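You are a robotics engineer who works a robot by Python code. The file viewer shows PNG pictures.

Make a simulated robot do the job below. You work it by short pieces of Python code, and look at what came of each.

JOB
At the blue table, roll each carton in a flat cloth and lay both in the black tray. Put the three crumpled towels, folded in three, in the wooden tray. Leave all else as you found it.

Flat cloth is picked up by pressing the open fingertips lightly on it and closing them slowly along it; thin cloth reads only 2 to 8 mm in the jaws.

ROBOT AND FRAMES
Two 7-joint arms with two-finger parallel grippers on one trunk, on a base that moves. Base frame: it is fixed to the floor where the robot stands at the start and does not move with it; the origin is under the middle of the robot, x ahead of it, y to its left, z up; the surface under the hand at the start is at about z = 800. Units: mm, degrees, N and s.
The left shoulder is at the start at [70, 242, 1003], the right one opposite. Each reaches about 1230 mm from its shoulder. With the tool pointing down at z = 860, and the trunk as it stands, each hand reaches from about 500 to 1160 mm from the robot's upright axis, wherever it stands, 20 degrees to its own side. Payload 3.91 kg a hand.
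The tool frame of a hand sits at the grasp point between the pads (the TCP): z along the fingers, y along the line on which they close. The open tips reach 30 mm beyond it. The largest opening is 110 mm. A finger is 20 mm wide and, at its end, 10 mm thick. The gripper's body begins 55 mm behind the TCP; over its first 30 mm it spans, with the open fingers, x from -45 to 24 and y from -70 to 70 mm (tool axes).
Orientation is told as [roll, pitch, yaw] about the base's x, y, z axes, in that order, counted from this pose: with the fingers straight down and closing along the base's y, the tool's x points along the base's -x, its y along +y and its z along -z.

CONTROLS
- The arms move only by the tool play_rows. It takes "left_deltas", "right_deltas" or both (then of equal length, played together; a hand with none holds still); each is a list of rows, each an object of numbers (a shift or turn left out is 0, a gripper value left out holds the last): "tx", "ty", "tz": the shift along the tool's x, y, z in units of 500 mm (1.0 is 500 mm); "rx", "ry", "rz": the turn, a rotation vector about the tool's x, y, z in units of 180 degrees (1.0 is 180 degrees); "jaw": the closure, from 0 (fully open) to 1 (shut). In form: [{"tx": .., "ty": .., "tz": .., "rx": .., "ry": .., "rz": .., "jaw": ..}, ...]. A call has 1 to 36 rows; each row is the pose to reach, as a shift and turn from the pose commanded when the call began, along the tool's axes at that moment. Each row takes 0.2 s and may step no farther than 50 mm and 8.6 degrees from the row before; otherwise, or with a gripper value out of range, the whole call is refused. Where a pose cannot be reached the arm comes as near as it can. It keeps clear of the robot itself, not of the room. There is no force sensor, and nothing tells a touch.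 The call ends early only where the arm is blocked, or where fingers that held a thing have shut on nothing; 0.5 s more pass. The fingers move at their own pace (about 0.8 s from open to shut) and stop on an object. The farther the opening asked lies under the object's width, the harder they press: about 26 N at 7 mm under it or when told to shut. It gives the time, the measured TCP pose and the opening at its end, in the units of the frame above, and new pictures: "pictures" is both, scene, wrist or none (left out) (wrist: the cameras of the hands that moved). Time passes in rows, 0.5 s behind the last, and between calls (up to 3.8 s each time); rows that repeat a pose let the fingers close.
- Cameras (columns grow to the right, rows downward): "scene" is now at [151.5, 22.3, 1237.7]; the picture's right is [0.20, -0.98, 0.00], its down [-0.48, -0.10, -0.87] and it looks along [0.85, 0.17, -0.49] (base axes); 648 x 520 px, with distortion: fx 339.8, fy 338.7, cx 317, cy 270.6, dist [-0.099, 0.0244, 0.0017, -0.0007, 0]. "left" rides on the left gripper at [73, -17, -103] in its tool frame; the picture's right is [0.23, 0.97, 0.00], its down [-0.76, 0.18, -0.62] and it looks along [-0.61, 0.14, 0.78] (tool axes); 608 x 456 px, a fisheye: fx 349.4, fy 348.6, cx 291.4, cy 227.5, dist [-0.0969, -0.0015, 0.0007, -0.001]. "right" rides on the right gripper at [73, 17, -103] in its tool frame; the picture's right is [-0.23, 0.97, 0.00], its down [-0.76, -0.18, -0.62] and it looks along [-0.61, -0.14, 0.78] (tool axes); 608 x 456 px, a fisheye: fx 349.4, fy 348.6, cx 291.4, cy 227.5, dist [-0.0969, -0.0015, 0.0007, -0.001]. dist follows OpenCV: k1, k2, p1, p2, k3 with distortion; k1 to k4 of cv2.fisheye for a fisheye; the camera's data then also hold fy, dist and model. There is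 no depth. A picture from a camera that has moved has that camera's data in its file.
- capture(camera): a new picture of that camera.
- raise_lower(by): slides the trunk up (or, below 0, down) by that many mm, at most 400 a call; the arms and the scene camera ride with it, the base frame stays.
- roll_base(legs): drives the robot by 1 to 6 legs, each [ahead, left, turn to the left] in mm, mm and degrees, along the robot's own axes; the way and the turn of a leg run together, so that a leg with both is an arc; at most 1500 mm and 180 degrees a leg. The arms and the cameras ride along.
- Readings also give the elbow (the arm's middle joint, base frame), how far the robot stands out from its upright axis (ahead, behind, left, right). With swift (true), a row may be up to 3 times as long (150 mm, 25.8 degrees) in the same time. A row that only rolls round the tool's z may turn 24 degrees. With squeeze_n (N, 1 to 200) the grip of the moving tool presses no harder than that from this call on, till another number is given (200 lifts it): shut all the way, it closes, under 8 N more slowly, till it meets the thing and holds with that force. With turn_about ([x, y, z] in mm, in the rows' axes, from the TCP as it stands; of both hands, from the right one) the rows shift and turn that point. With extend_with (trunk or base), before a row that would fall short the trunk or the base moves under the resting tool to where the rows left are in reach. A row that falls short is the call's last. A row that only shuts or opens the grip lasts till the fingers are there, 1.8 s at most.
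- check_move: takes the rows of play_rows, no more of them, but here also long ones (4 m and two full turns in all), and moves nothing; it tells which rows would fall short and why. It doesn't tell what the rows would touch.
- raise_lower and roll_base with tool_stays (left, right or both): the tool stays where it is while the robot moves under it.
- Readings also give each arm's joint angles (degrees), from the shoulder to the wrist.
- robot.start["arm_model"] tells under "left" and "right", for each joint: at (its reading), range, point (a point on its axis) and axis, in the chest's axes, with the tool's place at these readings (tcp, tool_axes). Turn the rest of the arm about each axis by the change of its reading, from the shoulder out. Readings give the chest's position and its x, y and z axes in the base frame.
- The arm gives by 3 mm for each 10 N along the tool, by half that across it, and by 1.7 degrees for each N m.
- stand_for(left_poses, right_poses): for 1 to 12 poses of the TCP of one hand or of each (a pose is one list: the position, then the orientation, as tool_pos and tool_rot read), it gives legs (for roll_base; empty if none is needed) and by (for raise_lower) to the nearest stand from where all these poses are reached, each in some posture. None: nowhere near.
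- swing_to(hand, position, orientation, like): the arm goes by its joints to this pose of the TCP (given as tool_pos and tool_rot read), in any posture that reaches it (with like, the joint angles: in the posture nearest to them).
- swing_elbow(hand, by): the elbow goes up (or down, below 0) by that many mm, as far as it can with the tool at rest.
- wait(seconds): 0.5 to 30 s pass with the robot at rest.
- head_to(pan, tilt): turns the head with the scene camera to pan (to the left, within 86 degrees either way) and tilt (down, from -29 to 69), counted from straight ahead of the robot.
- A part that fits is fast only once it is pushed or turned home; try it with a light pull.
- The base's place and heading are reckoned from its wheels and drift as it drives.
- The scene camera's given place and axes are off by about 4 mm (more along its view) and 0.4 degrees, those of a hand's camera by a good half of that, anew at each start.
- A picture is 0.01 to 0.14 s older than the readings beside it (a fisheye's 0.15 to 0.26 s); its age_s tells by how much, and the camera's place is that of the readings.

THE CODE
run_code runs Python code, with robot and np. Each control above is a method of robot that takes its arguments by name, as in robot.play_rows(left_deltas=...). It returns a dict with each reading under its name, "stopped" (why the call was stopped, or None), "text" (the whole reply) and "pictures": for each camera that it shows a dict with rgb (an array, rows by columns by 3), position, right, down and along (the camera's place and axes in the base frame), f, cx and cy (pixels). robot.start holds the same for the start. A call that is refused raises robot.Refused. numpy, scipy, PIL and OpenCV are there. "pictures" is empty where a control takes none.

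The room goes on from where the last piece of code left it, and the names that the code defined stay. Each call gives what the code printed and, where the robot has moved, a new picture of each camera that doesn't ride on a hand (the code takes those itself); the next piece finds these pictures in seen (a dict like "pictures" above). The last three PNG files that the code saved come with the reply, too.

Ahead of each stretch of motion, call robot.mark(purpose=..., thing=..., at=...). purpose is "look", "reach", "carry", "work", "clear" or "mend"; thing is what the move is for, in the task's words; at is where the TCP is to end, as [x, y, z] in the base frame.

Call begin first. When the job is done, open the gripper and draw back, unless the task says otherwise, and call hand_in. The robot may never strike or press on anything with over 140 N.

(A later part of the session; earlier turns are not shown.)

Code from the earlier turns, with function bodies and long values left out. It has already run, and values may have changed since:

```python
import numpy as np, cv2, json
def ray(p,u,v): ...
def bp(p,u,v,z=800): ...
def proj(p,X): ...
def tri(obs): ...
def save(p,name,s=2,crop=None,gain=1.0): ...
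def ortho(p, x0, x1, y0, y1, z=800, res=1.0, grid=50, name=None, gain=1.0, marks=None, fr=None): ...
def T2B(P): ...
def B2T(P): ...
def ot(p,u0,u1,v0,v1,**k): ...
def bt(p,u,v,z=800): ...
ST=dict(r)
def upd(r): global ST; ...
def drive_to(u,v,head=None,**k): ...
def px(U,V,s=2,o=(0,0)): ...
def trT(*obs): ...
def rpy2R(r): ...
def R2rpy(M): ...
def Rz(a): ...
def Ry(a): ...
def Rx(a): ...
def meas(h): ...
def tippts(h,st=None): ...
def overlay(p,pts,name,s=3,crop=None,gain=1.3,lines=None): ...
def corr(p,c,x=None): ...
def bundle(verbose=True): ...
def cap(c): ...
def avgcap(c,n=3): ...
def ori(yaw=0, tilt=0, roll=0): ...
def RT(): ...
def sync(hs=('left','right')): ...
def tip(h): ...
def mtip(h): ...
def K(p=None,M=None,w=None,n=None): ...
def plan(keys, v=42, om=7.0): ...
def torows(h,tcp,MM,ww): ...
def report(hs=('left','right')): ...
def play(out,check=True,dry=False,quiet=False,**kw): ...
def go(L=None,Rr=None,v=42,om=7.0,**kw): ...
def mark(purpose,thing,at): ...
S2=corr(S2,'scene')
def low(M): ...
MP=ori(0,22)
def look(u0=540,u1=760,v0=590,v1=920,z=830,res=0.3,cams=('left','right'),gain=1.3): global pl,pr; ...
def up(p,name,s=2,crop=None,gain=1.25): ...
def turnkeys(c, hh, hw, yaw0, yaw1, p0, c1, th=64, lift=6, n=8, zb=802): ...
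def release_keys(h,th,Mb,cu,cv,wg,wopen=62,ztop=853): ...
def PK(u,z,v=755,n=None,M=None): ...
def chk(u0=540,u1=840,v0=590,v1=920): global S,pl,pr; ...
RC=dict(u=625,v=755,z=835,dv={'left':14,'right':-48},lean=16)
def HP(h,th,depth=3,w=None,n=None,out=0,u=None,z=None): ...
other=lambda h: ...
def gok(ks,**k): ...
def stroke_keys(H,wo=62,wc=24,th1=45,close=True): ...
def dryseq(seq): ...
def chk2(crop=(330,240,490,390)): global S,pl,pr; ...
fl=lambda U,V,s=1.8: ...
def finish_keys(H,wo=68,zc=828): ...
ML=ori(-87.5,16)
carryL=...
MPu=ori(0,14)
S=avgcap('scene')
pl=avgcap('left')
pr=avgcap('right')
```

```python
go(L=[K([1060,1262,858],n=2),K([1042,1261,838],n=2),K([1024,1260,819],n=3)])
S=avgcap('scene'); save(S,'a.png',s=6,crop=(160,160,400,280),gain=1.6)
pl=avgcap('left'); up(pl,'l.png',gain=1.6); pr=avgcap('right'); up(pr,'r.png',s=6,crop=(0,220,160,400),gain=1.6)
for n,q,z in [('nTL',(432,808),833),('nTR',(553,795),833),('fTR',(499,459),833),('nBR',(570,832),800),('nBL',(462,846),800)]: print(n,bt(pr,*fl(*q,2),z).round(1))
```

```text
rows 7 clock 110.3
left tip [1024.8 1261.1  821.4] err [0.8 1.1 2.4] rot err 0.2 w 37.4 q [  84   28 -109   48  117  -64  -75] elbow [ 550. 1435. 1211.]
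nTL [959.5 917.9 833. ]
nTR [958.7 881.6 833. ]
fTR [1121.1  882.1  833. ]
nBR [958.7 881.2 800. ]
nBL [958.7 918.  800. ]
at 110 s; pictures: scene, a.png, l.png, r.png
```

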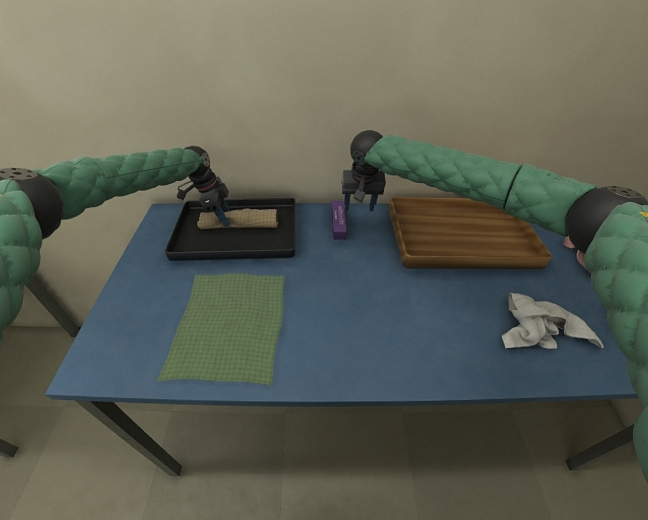

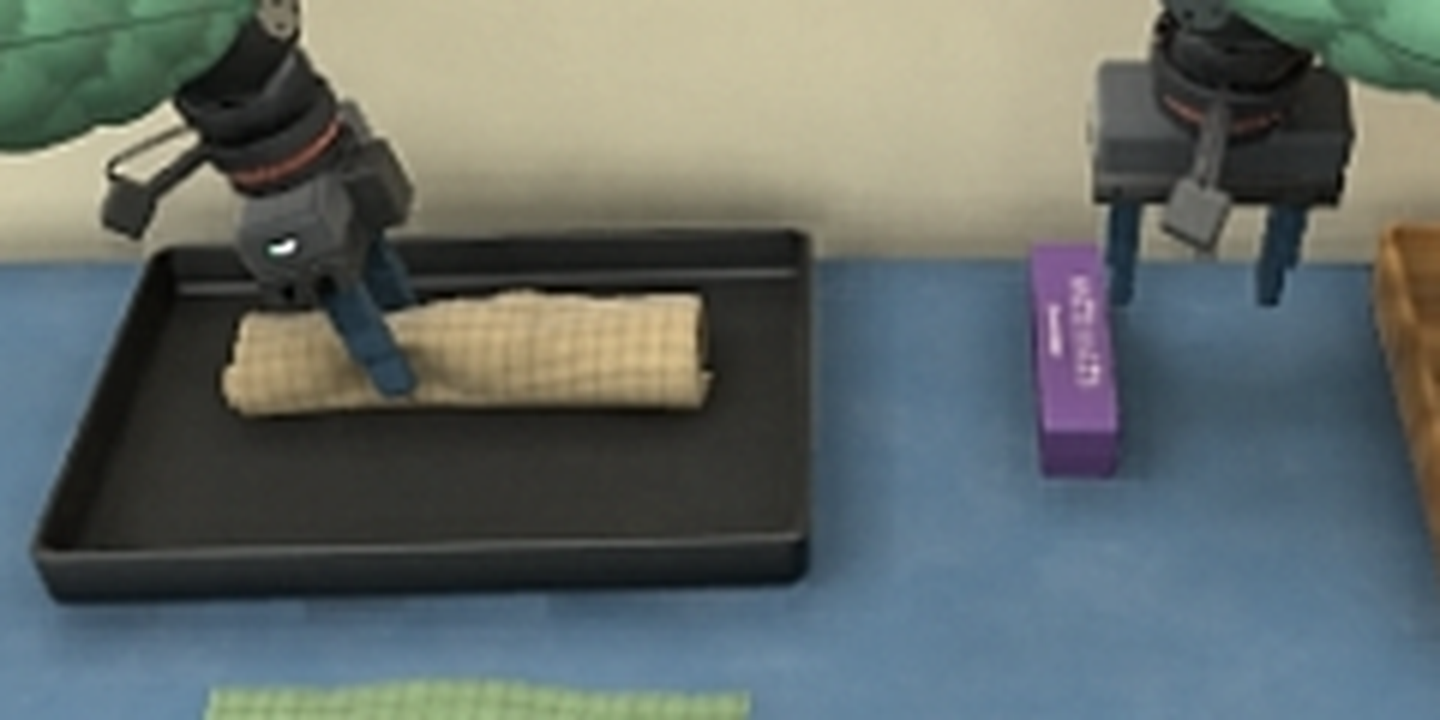

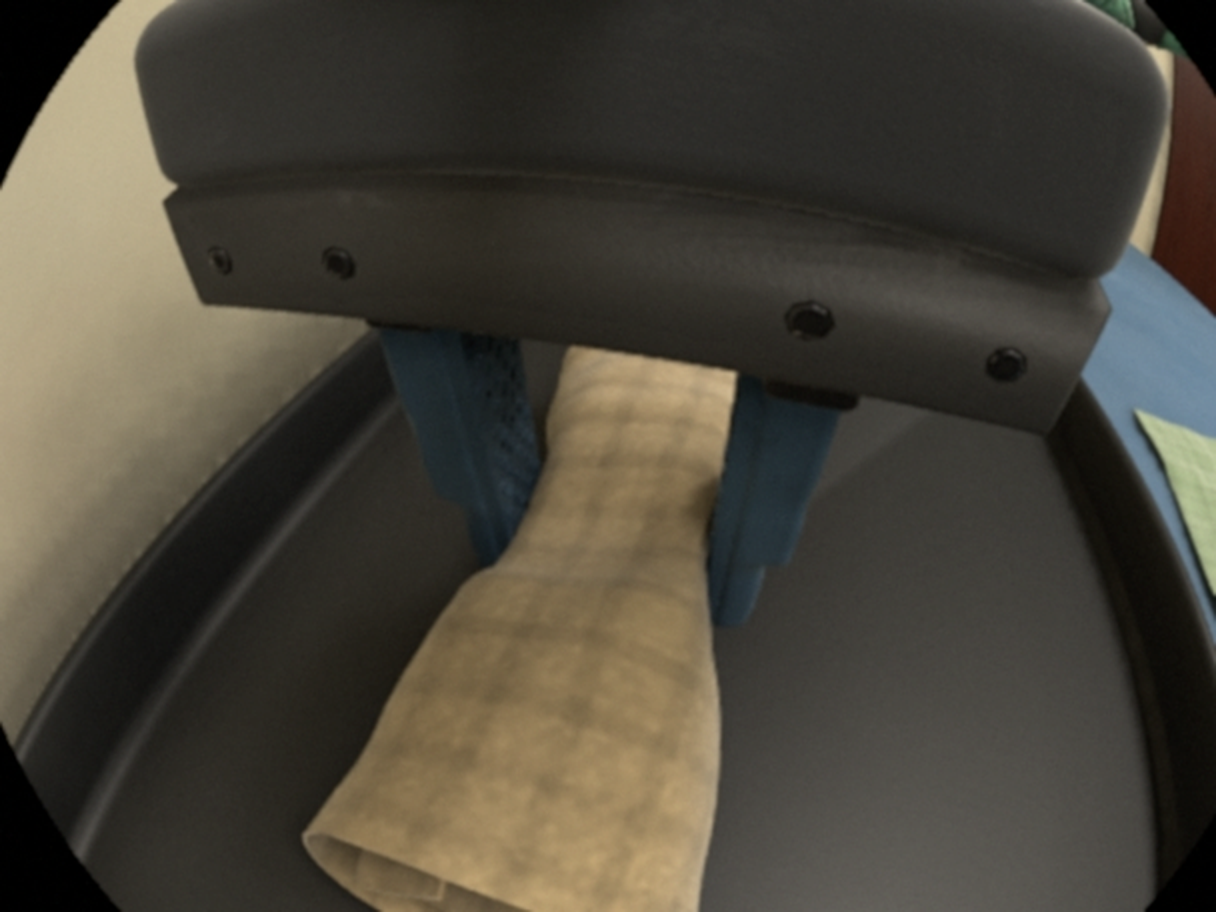

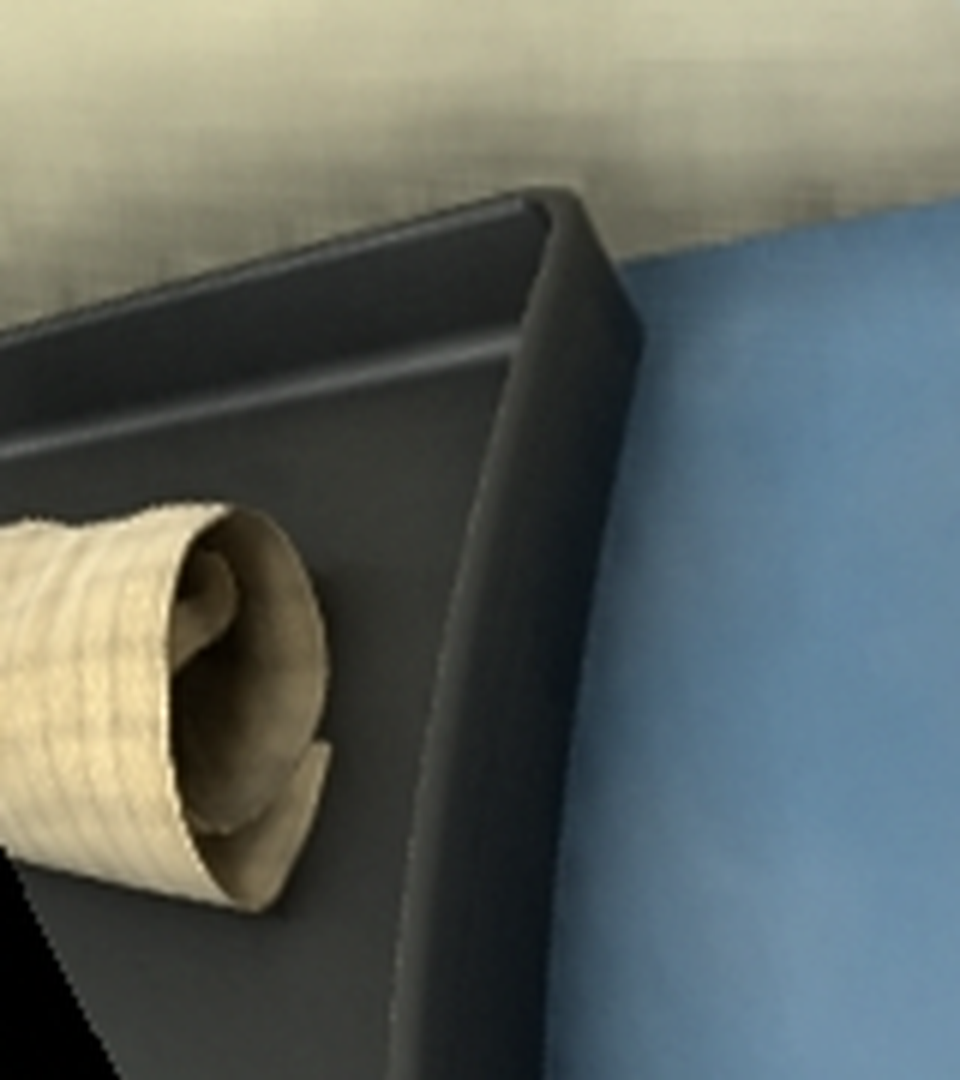

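```python
mark('reach','purple carton',[1040,900,811])
go(L=[K(w=62,n=3),K([1020,1268,885],None,64,n=3),K([900,1300,935],ori(-60,16),55),K([800,1315,945],ori(-42,17),50)],
   Rr=[K([1025,893,880],MPu,64,n=3),K([1039,900,845],n=3),K([1040,900,810],None,58,n=3),K(w=50,n=3)])
pr=avgcap('right'); up(pr,'r.png')
S=avgcap('scene'); save(S,'a.png',s=6,crop=(160,160,400,280),gain=1.6)
```

```text
rows 13 clock 114.0
left tip [ 799.4 1316.9  947.4] err [-0.6  1.9  2.4] rot err 0.2 w 50.4 q [ 106   56 -124  104   93  -51    2] elbow [ 374. 1649. 1348.]
right tip [1039.3  901.4  813.9] err [-0.7  1.4  3.9] rot err 0.4 w 49.3 q [ 75  17 -90  56  70 -67  44] elbow [ 579.  610. 1144.]
at 114 s; pictures: scene, r.png, a.png
```

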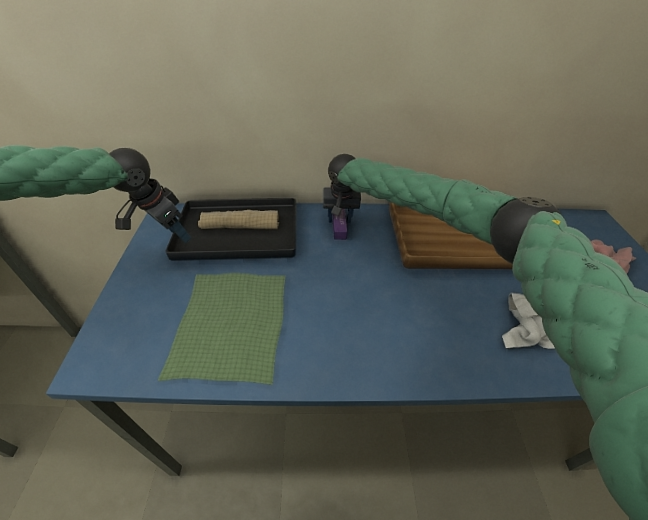

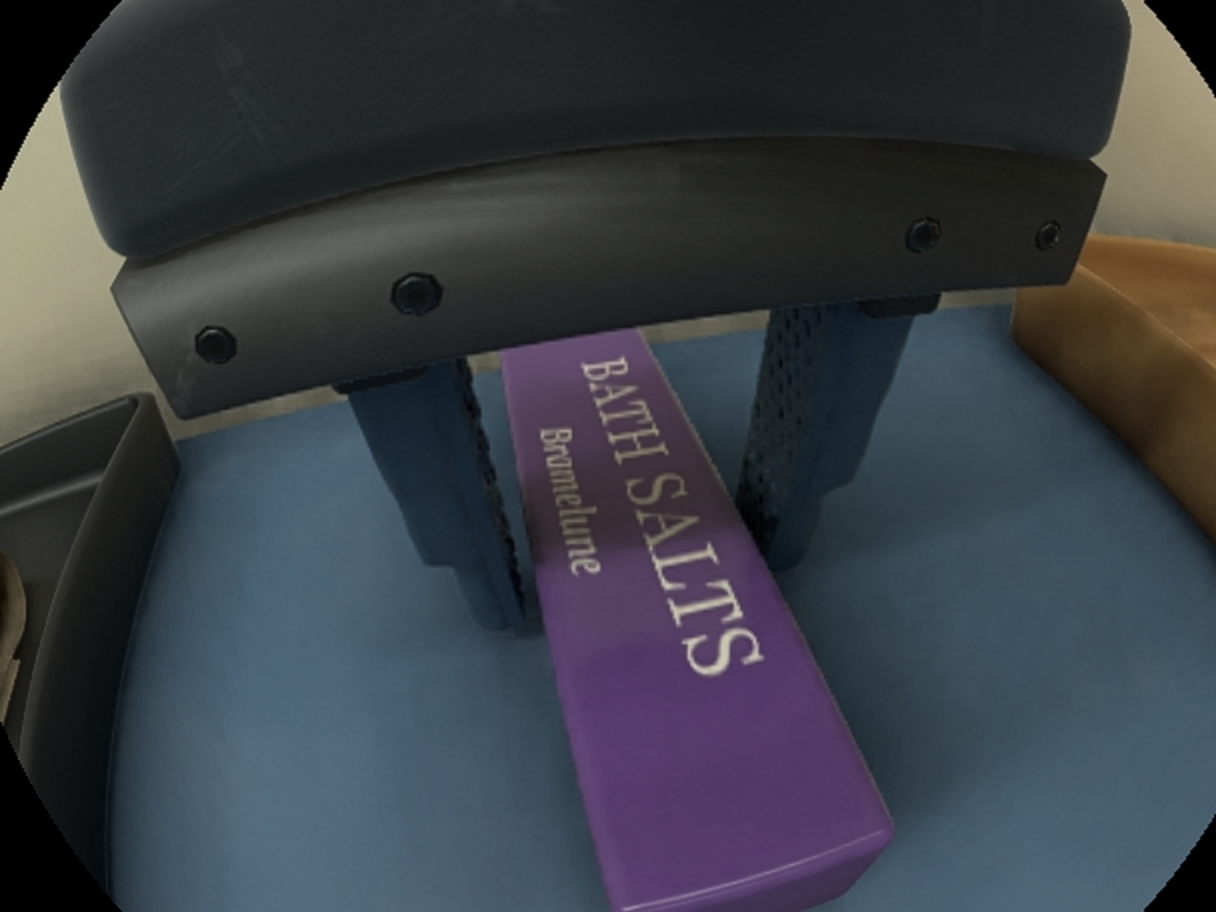

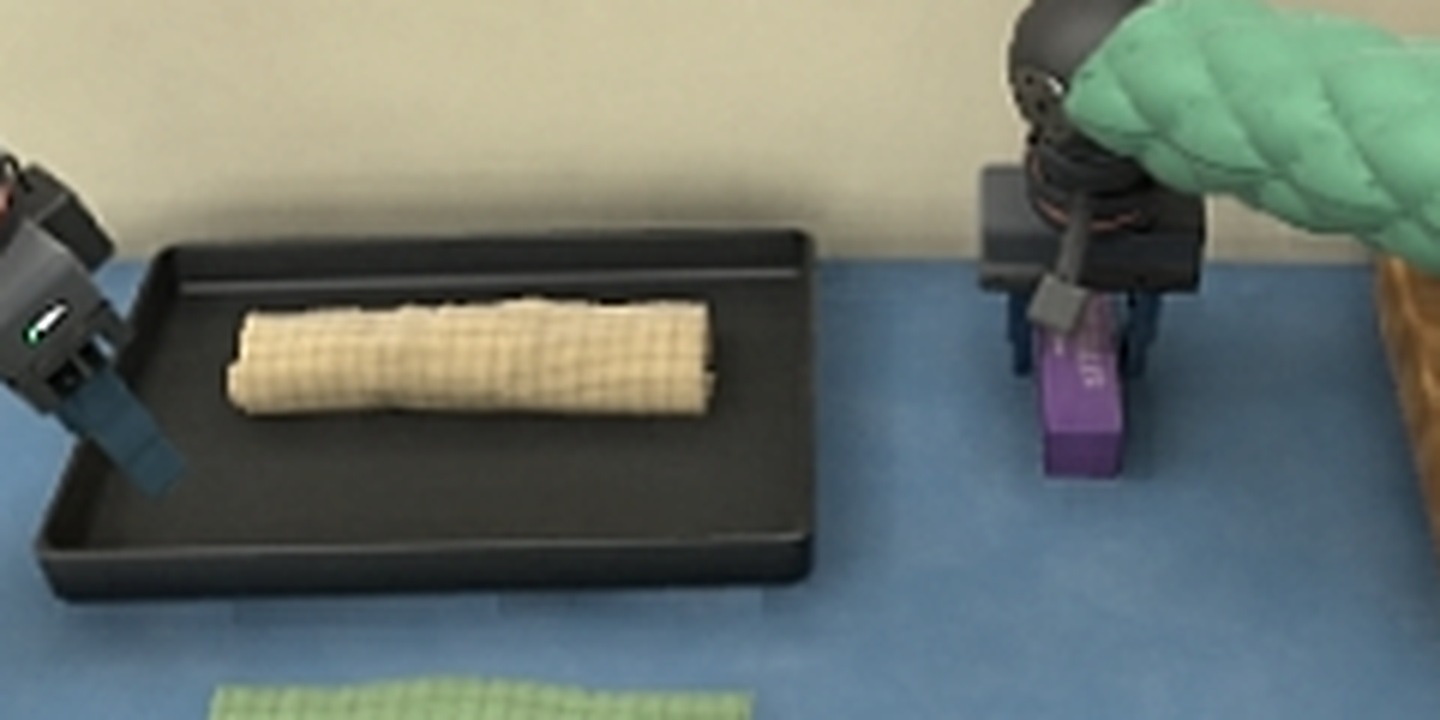

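```python
go(Rr=[K([1040,898.5,809],None,44,n=1),K(w=28,n=4),K(n=2)],squeeze_n=6)
assert 33<ST['right_grip_width']<41
mark('carry','purple carton onto the green cloth',[615,1192,812])
go(Rr=[K([1030,902,870],None,n=3),K([820,1030,910],ori(42,14)),K([630,1182,870],ori(90,14)),K([615,1191,826],None,n=3),K([615,1191,812.5],None,n=2)],
   L=[K([760,1335,950],ori(-32,17),46),K([600,1370,945],ori(-12,19),40),K([520,1345,900],ori(0,20),36),K([506,1320,865],ori(0,21),34),K([502,1310,850],MP,34)])
S=avgcap('scene'); ot(S,430,830,1010,1390,z=801,res=0.45,grid=20,name='a.png',gain=1.3)
pl=avgcap('left'); ot(pl,430,830,1010,1390,z=801,res=0.45,grid=20,name='l.png',gain=1.3)
pr=avgcap('right'); ot(pr,430,830,1010,1390,z=801,res=0.45,grid=20,name='r.png',gain=1.3);
```

```text
rows 7 clock 115.9
right tip [1039.9  899.6  812.3] err [-0.1  1.1  3.3] rot err 0.1 w 39.6 q [ 75  17 -90  56  71 -67  43] elbow [ 579.  610. 1143.]
rows 22 clock 121.3
left tip [ 502.3 1310.9  852.3] err [0.3 0.9 2.3] rot err 0.1 w 35.4 q [  89   75 -124  141   38  -64   80] elbow [ 223. 1728. 1255.]
right tip [ 613.8 1191.2  814.1] err [-1.2  0.2  1.6] rot err 0.0 w 39.6 q [ 74  13 -98 101  71 -67   1] elbow [ 578.  642. 1120.]
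at 121 s; pictures: scene, a.png, l.png, r.png
```

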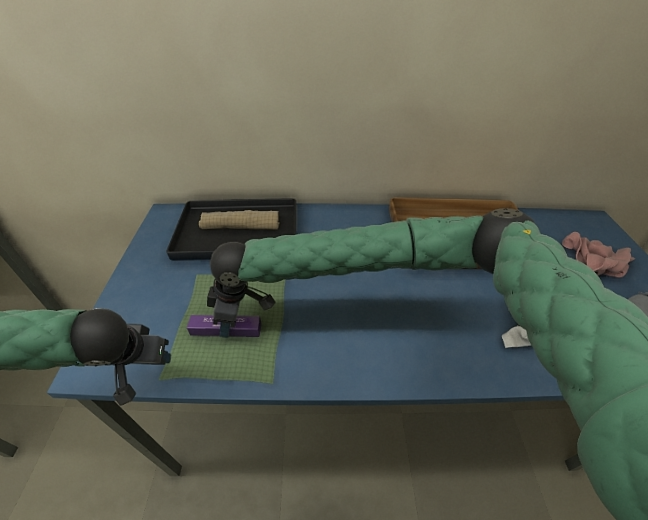

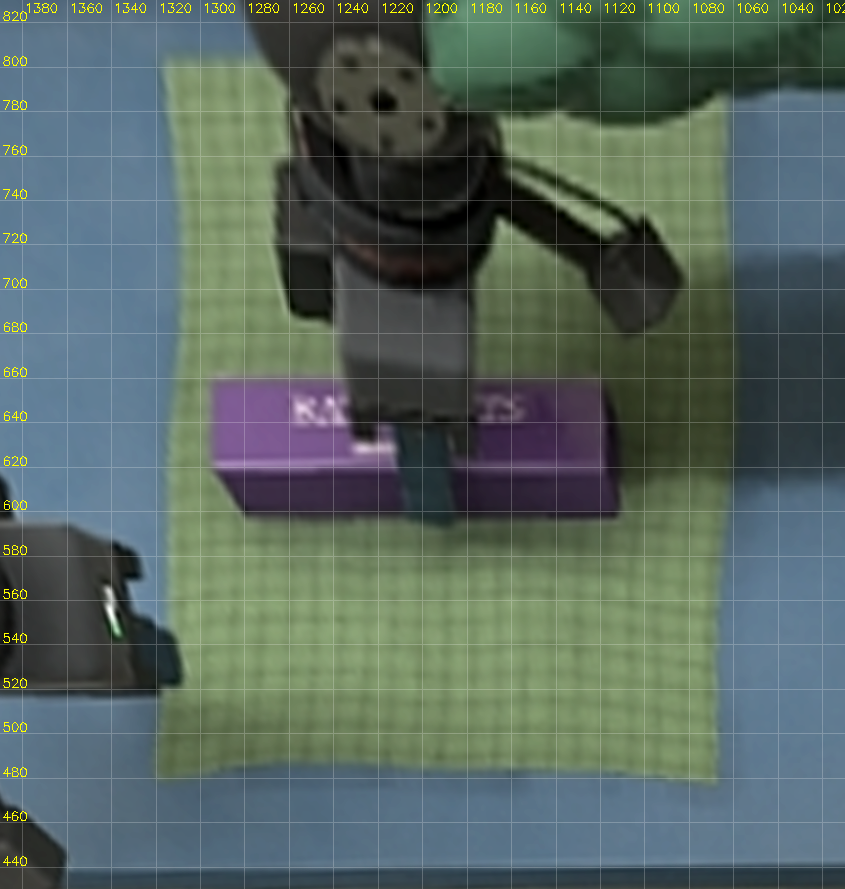

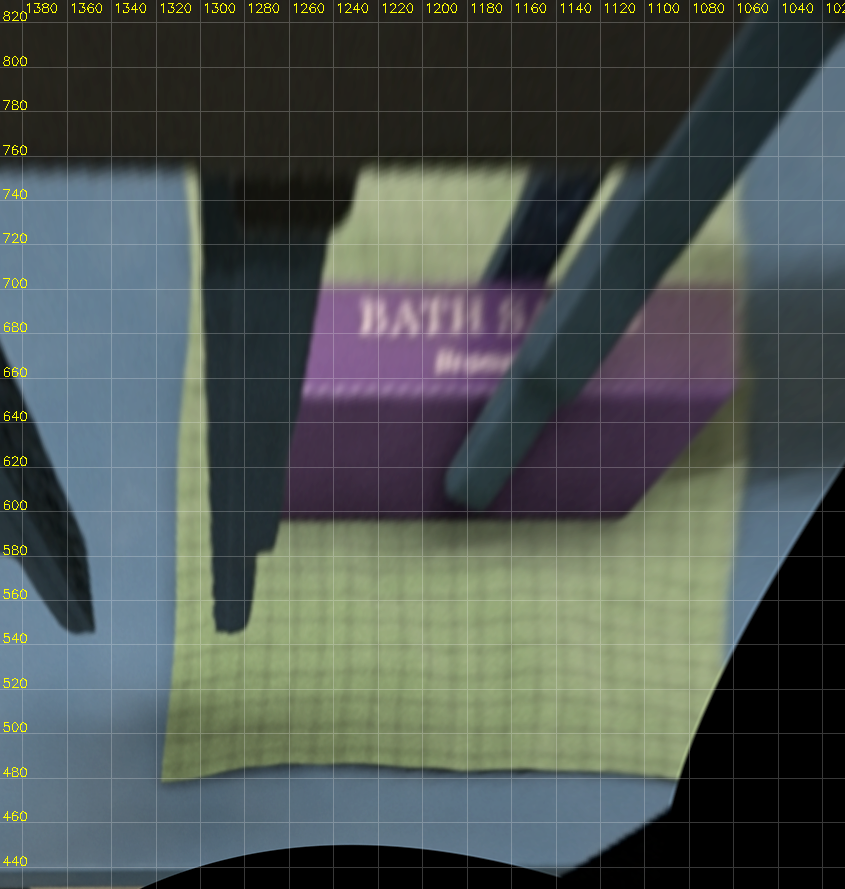

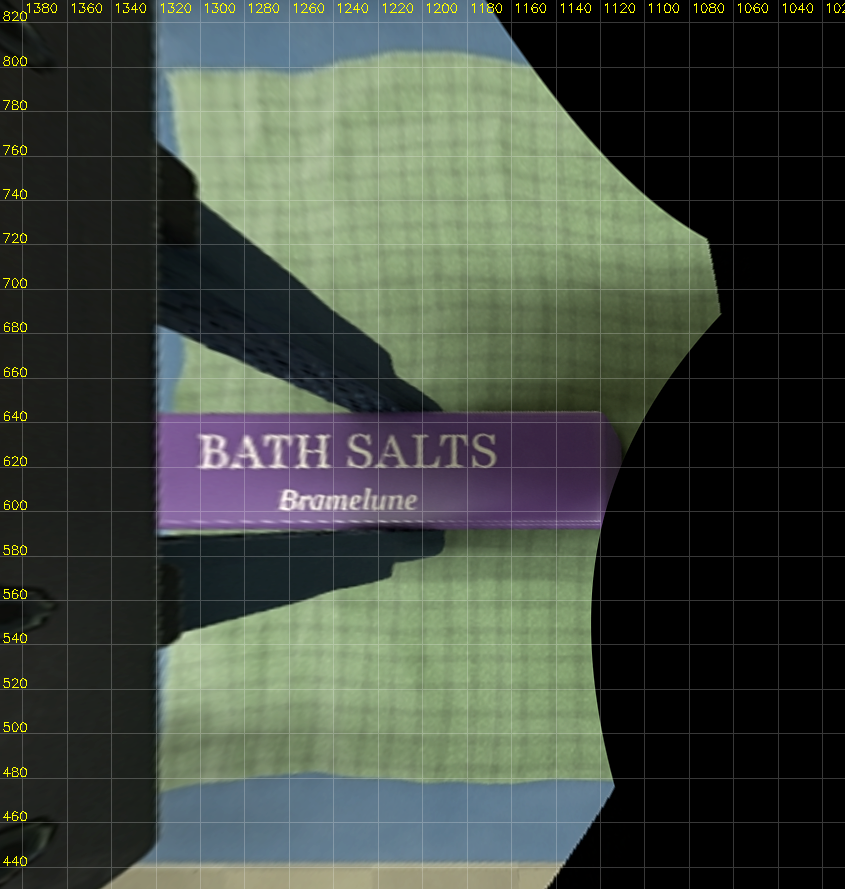

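```python
mark('reach','near corners of the green cloth',[497,1096,804])
go(Rr=[K(w=60,n=2),K([608,1180,872],None,58,n=3),K([530,1115,872],ori(38,18),42),K([499,1097,835],MP,34),K([497,1096,812+low(MP)],n=2)],
   L=[K(n=2),K(n=3),K([500,1298,842],MP,34),K([498,1289,828],MP,34),K([497,1288,811+low(MP)],n=2)])
sync()
pl=avgcap('left'); pr=avgcap('right'); up(pl,'l.png',s=1.5); up(pr,'r.png',s=1.5)
```

```text
rows 21 clock 126.3
left tip [ 497.1 1288.8  816.2] err [0.1 0.8 1.4] rot err 0.2 w 35.4 q [  84   71 -124  139   33  -64   85] elbow [ 260. 1714. 1237.]
right tip [ 495.5 1095.7  817.1] err [-1.5 -0.3  1.3] rot err 0.3 w 33.4 q [  60   17  -96  123   37 -100  105] elbow [ 524.  607. 1014.]
at 126 s; pictures: scene, l.png, r.png
```

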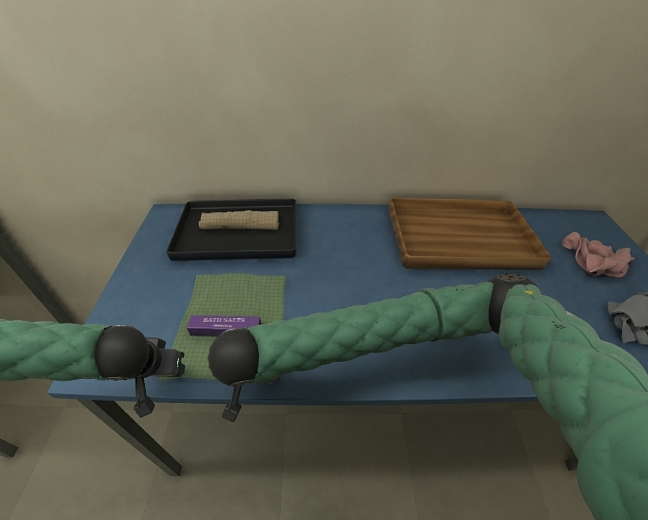

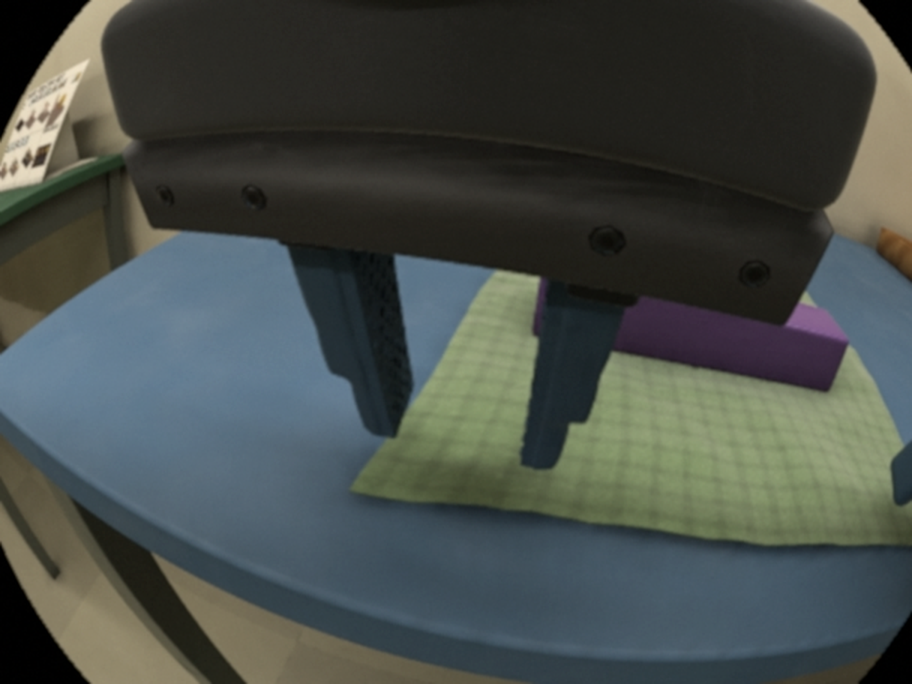

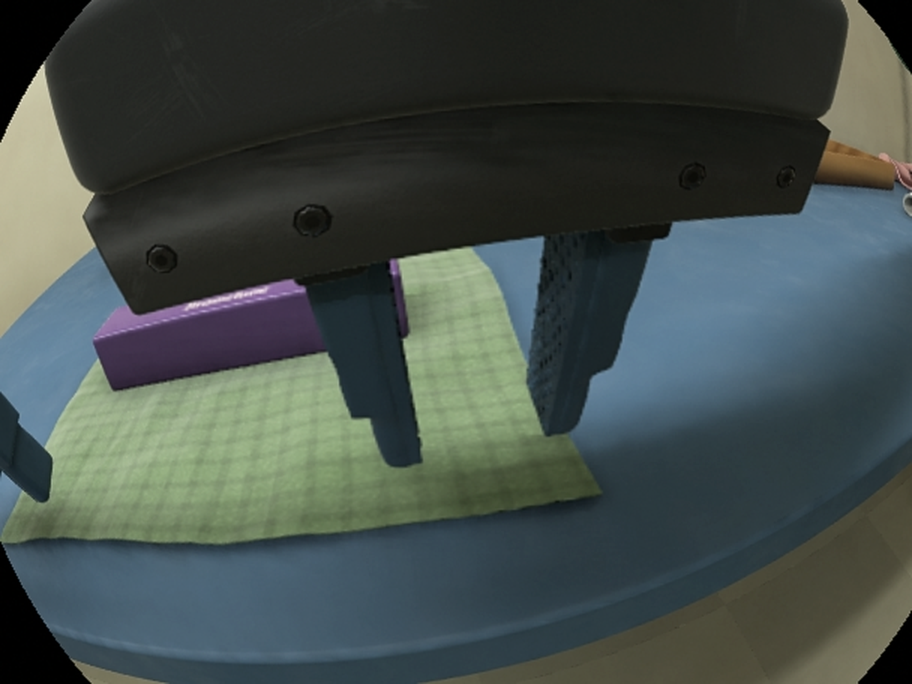

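```python
z=799.8+low(MP)
go(Rr=[K([496,1096,z],n=3),K(n=1)],L=[K([497,1288,z],n=3),K(n=1)])
mark('work','fold the green cloth over the purple carton',[636,1108,848])
go(Rr=[K([496,1108,z],None,0,n=7),K(n=2),K([505,1108,830],n=3)],L=[K([497,1276,z],None,0,n=7),K(n=2),K([506,1276,830],n=3)],squeeze_n=200)
assert ST['left_grip_width']>0.8 and ST['right_grip_width']>0.8
arc=[(545,865,13),(585,880,1),(620,871,-11),(636,850,-22)]
go(Rr=[K([u,1107,z],ori(0,t),n=2) for u,z,t in arc],L=[K([u+1,1277,z],ori(0,t),n=2) for u,z,t in arc])
look(540,720,1030,1360,z=836)
S=avgcap('scene'); save(S,'a.png',s=6,crop=(150,250,310,400),gain=1.3)
```

```text
rows 4 clock 127.4
left tip [ 497.  1287.6  805.1] err [-0.  -0.4  1.5] rot err 0.2 w 32.8 q [  81   71 -121  138   32  -64   85] elbow [ 259. 1713. 1225.]
right tip [ 496.7 1096.8  805.6] err [0.7 0.8 2. ] rot err 0.1 w 33.4 q [ 60  17 -97 122  36 -99 105] elbow [ 523.  607. 1012.]
rows 12 clock 131.0
left tip [ 505.5 1275.8  831.1] err [-0.5 -0.2  1.1] rot err 0.1 w 1.7 q [  82   70 -119  139   36  -66   84] elbow [ 268. 1710. 1232.]
right tip [ 505.3 1108.   830.4] err [0.3 0.  0.4] rot err 0.1 w 7.7 q [  62   16  -95  122   38 -100  105] elbow [ 532.  618. 1023.]
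rows 8 clock 133.1
left tip [ 637.4 1276.   851.2] err [ 0.4 -1.   1.2] rot err 0.3 w 1.7 q [  90   53 -114  106  100  -80   49] elbow [ 412. 1624. 1265.]
right tip [ 637.5 1107.4  850.4] err [1.5 0.4 0.4] rot err 0.3 w 7.7 q [  62   14  -78   92   83 -100   77] elbow [ 539.  632. 1036.]
at 133 s; pictures: scene, l.png, r.png, a.png
```

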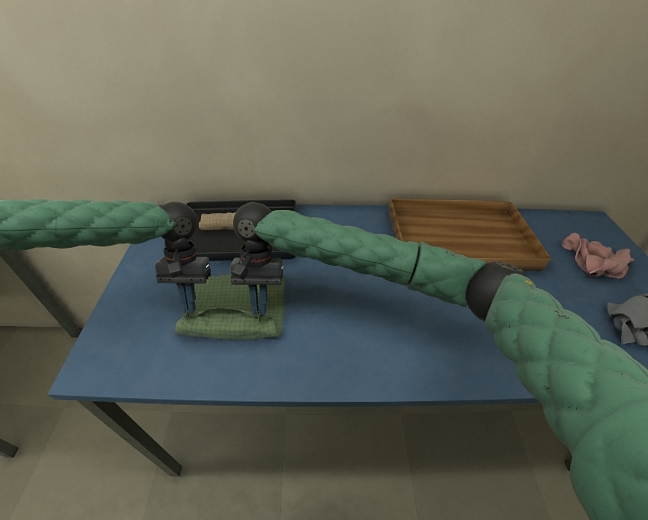

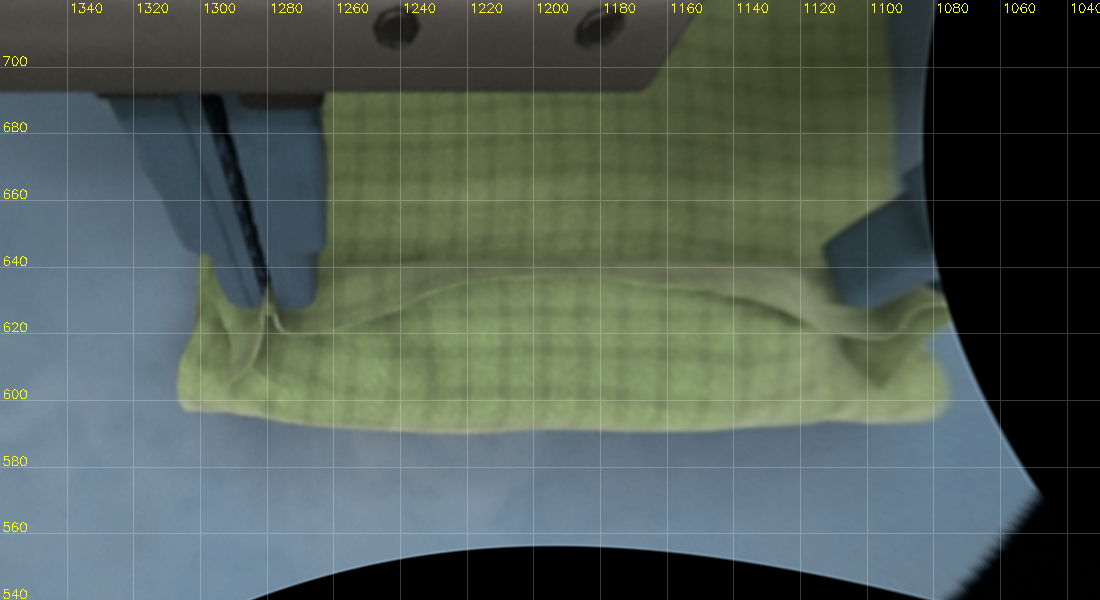

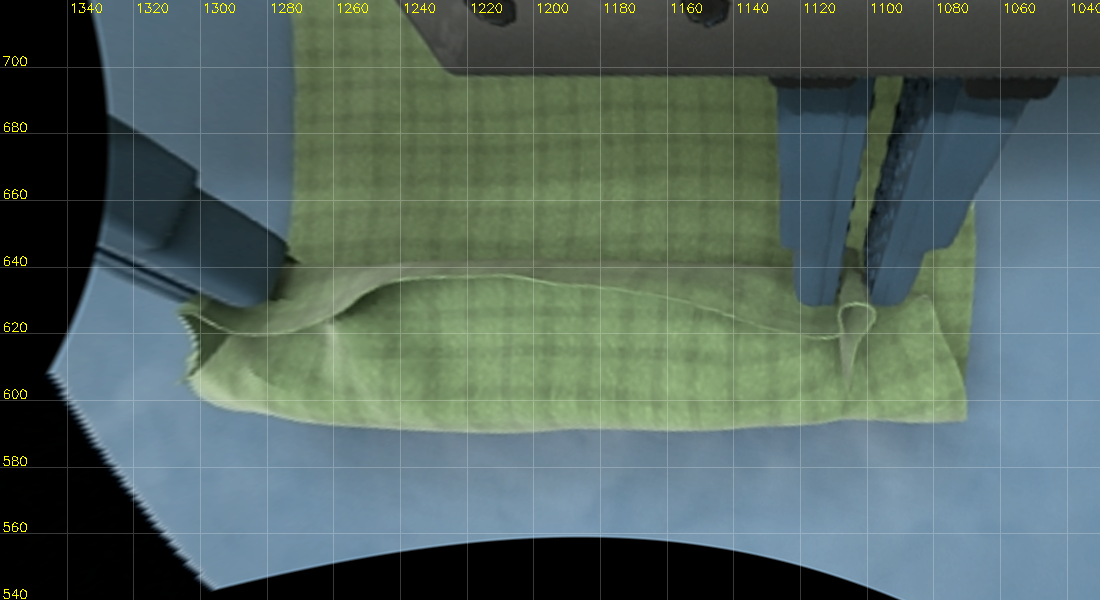

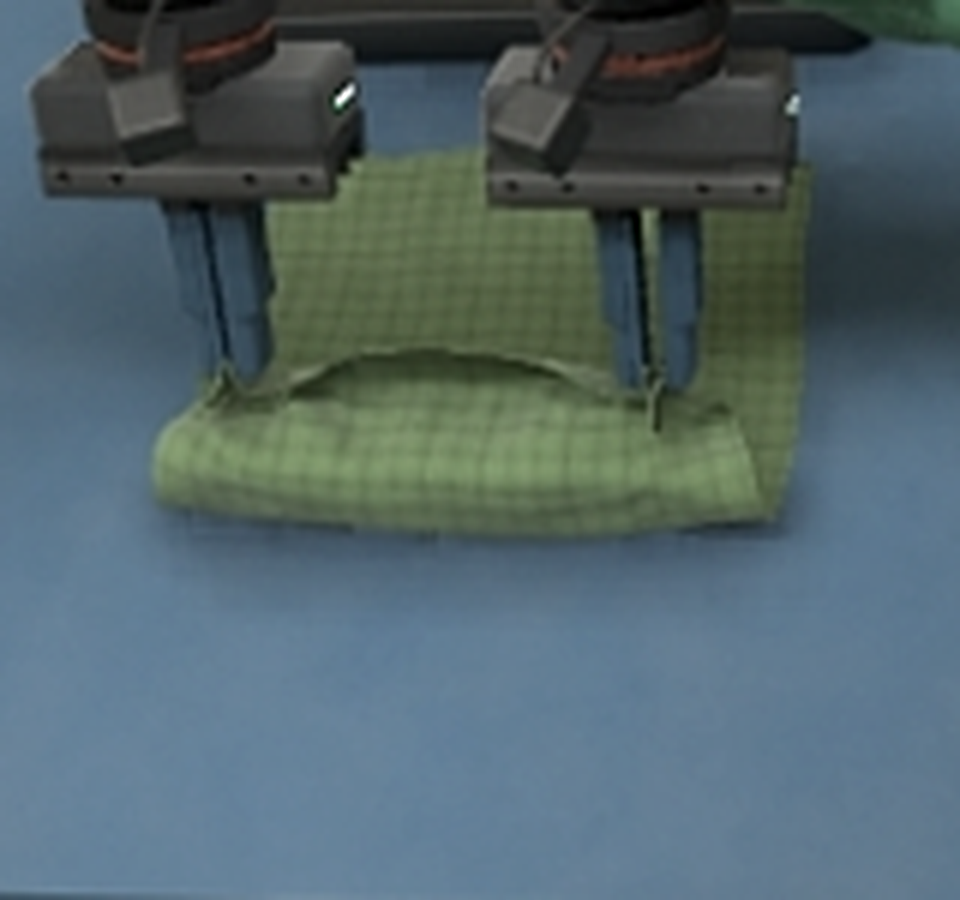

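```python
go(Rr=[K([644,1106,847],ori(0,-24),n=2),K([648,1100,846],None,24,n=3),K([672,1096,848],None,28,n=2),K([675,1096,880],ori(0,-18),34,n=2)],
   L=[K([645,1278,847],ori(0,-24),n=2),K([649,1284,846],None,24,n=3),K([673,1288,848],None,28,n=2),K([675,1288,880],ori(0,-18),34,n=2)])
look(560,760,1030,1360,z=836)
S=avgcap('scene'); save(S,'a.png',s=6,crop=(150,250,310,400),gain=1.3)
```

```text
rows 9 clock 136.1
left tip [ 673.9 1286.9  882.1] err [-1.1 -1.1  2.1] rot err 0.4 w 34.5 q [  92   53 -113  104   99  -80   48] elbow [ 411. 1625. 1280.]
right tip [ 674.6 1096.3  881.4] err [-0.4  0.3  1.4] rot err 0.4 w 33.7 q [  64   15  -76   91   82 -101   75] elbow [ 549.  627. 1059.]
at 136 s; pictures: scene, l.png, r.png, a.png
```

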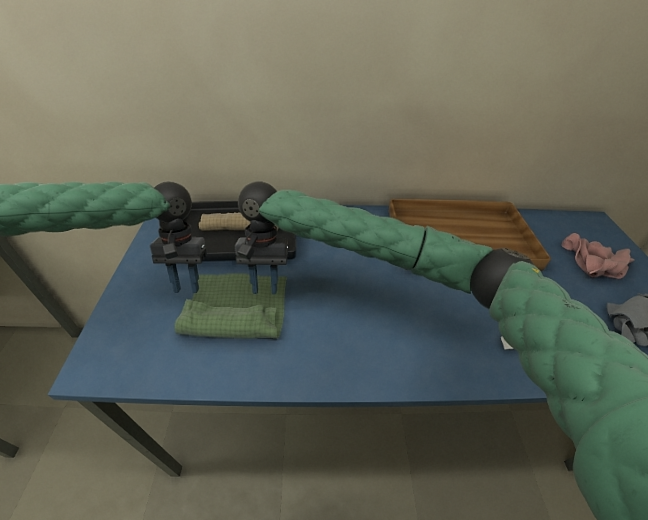

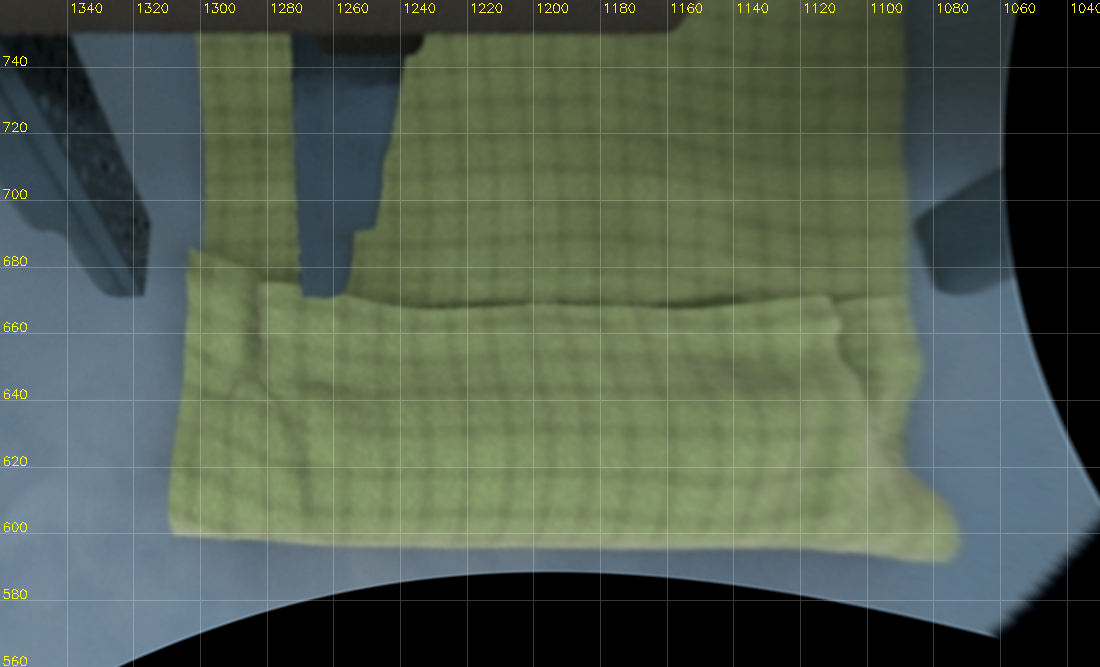

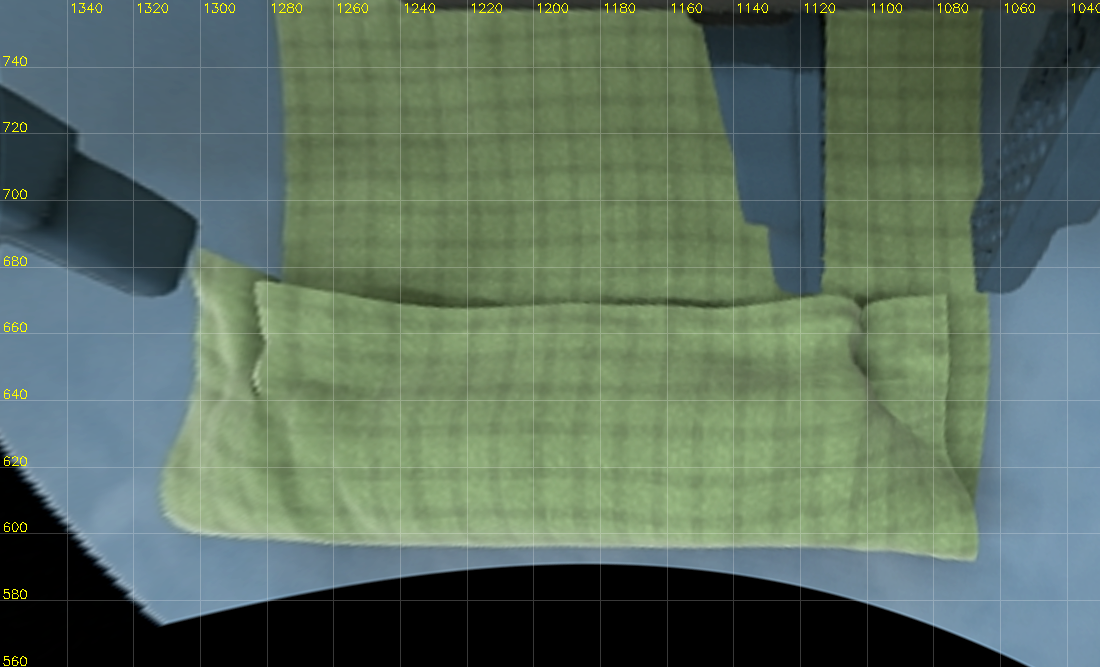

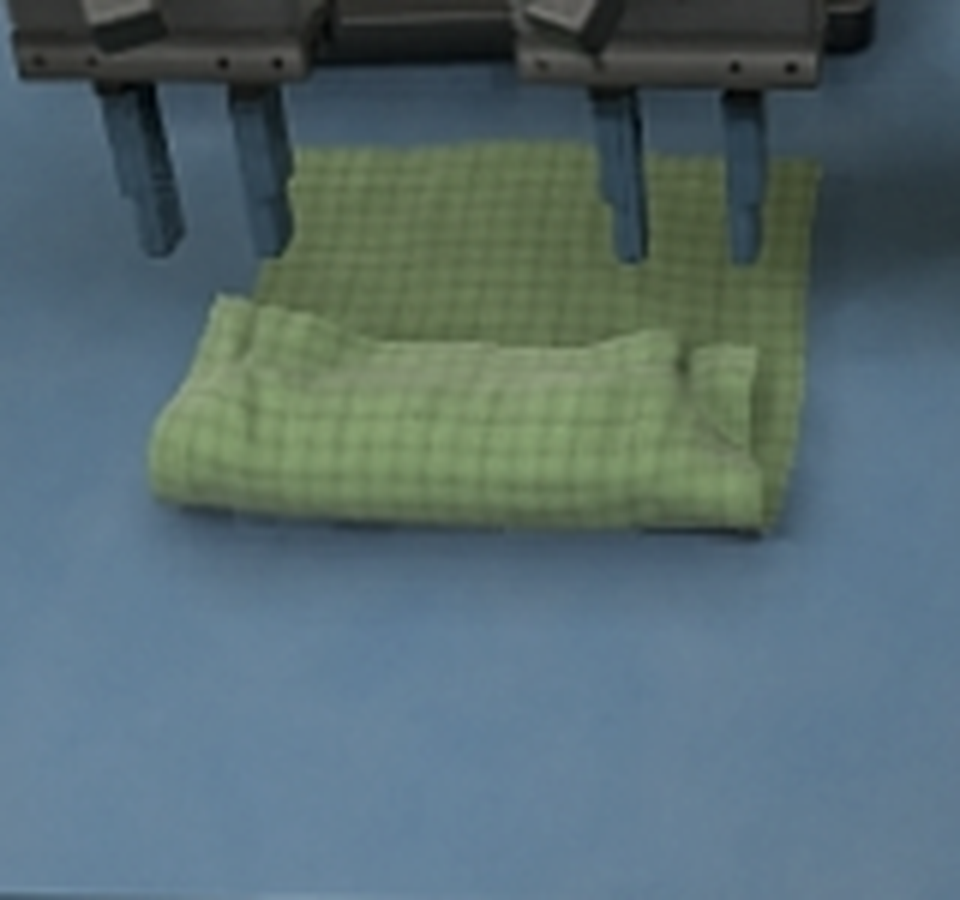

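```python
sync()
RC=dict(u=625,v=1194,z=838,dv={'left':14,'right':-48},lean=16)
first={'left':[K([640,1250,892],ori(-50,2),58),HP('left',0,-38,70,u=619,z=819),HP('left',0,4,64,3,u=619,z=819),K(w=52,n=2),K(w=30,n=5),K(n=1)],
       'right':[K([640,1095,900],Ry(-8)@ori(42,0),58),HP('right',-28,-50,66,out=25),HP('right',-38,-45,66,out=18),K(),K(),K()]}
second={'left':[HP('left',45*f,4,u=619+6*f,z=819+19*min(1,f*1.3),n=1) for f in np.linspace(0,1,7)[1:]]+[K(n=2),K(n=5)],
        'right':[HP('right',-38-7*f,-45+30*f,out=18*(1-f),n=1) for f in np.linspace(0,1,7)[1:]]+[HP('right',-45,3,56,2),K(w=26,n=5)]}
dryseq([first,second]); dryseq([first,second,stroke_keys('right',68)]); dryseq([first,second,stroke_keys('right',68),stroke_keys('left',68)])
```

```text
38 every row is in reach
58 every row is in reach
78 every row is in reach
at 136 s; pictures: scene
```

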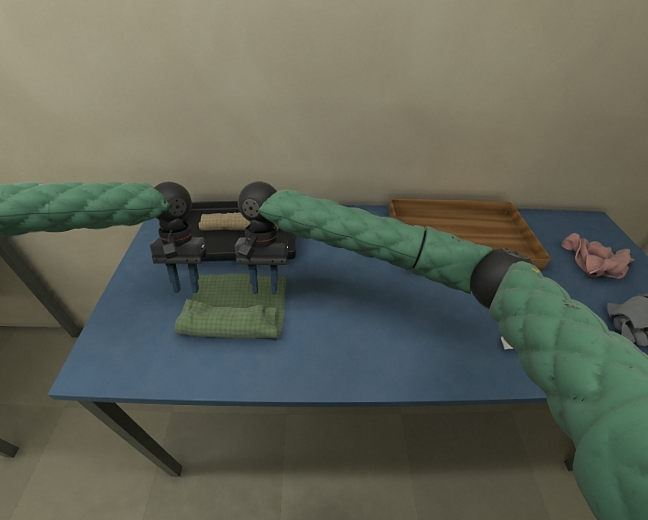

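```python
mark('work','roll the purple carton in the green cloth, hand over hand',[625,1208,838])
gok(first,om=8.4,squeeze_n=6)
assert 36<ST['left_grip_width']<48
gok({h:second[h][:-1] for h in second},om=8.4)
CG=(150,240,310,390); chk2(CG)
```

```text
rows 25 clock 143.6
left tip [ 618.5 1208.4  814.8] err [-0.5  0.4 -0.2] rot err 0.2 w 42.2 q [  85   58 -114  117   82  -53  -32] elbow [ 371. 1654. 1241.]
right tip [ 598.6 1127.8  872.8] err [ 1.3 -0.2 -0.7] rot err 0.5 w 64.7 q [  73   20 -104  122   24  -79   18] elbow [ 564.  582. 1124.]
rows 8 clock 146.3
left tip [ 622.1 1208.6  833.2] err [-0.1  0.6 -1.9] rot err 0.2 w 42.2 q [  82   47 -112   94  126  -84  -46] elbow [ 449. 1584. 1218.]
right tip [ 628.3 1145.8  834.9] err [ 1.1 -0.2 -1. ] rot err 0.3 w 55.6 q [  71   17 -107  116   14  -78   19] elbow [ 563.  605. 1103.]
at 146 s; pictures: scene, r.png, l.png, a.png
```

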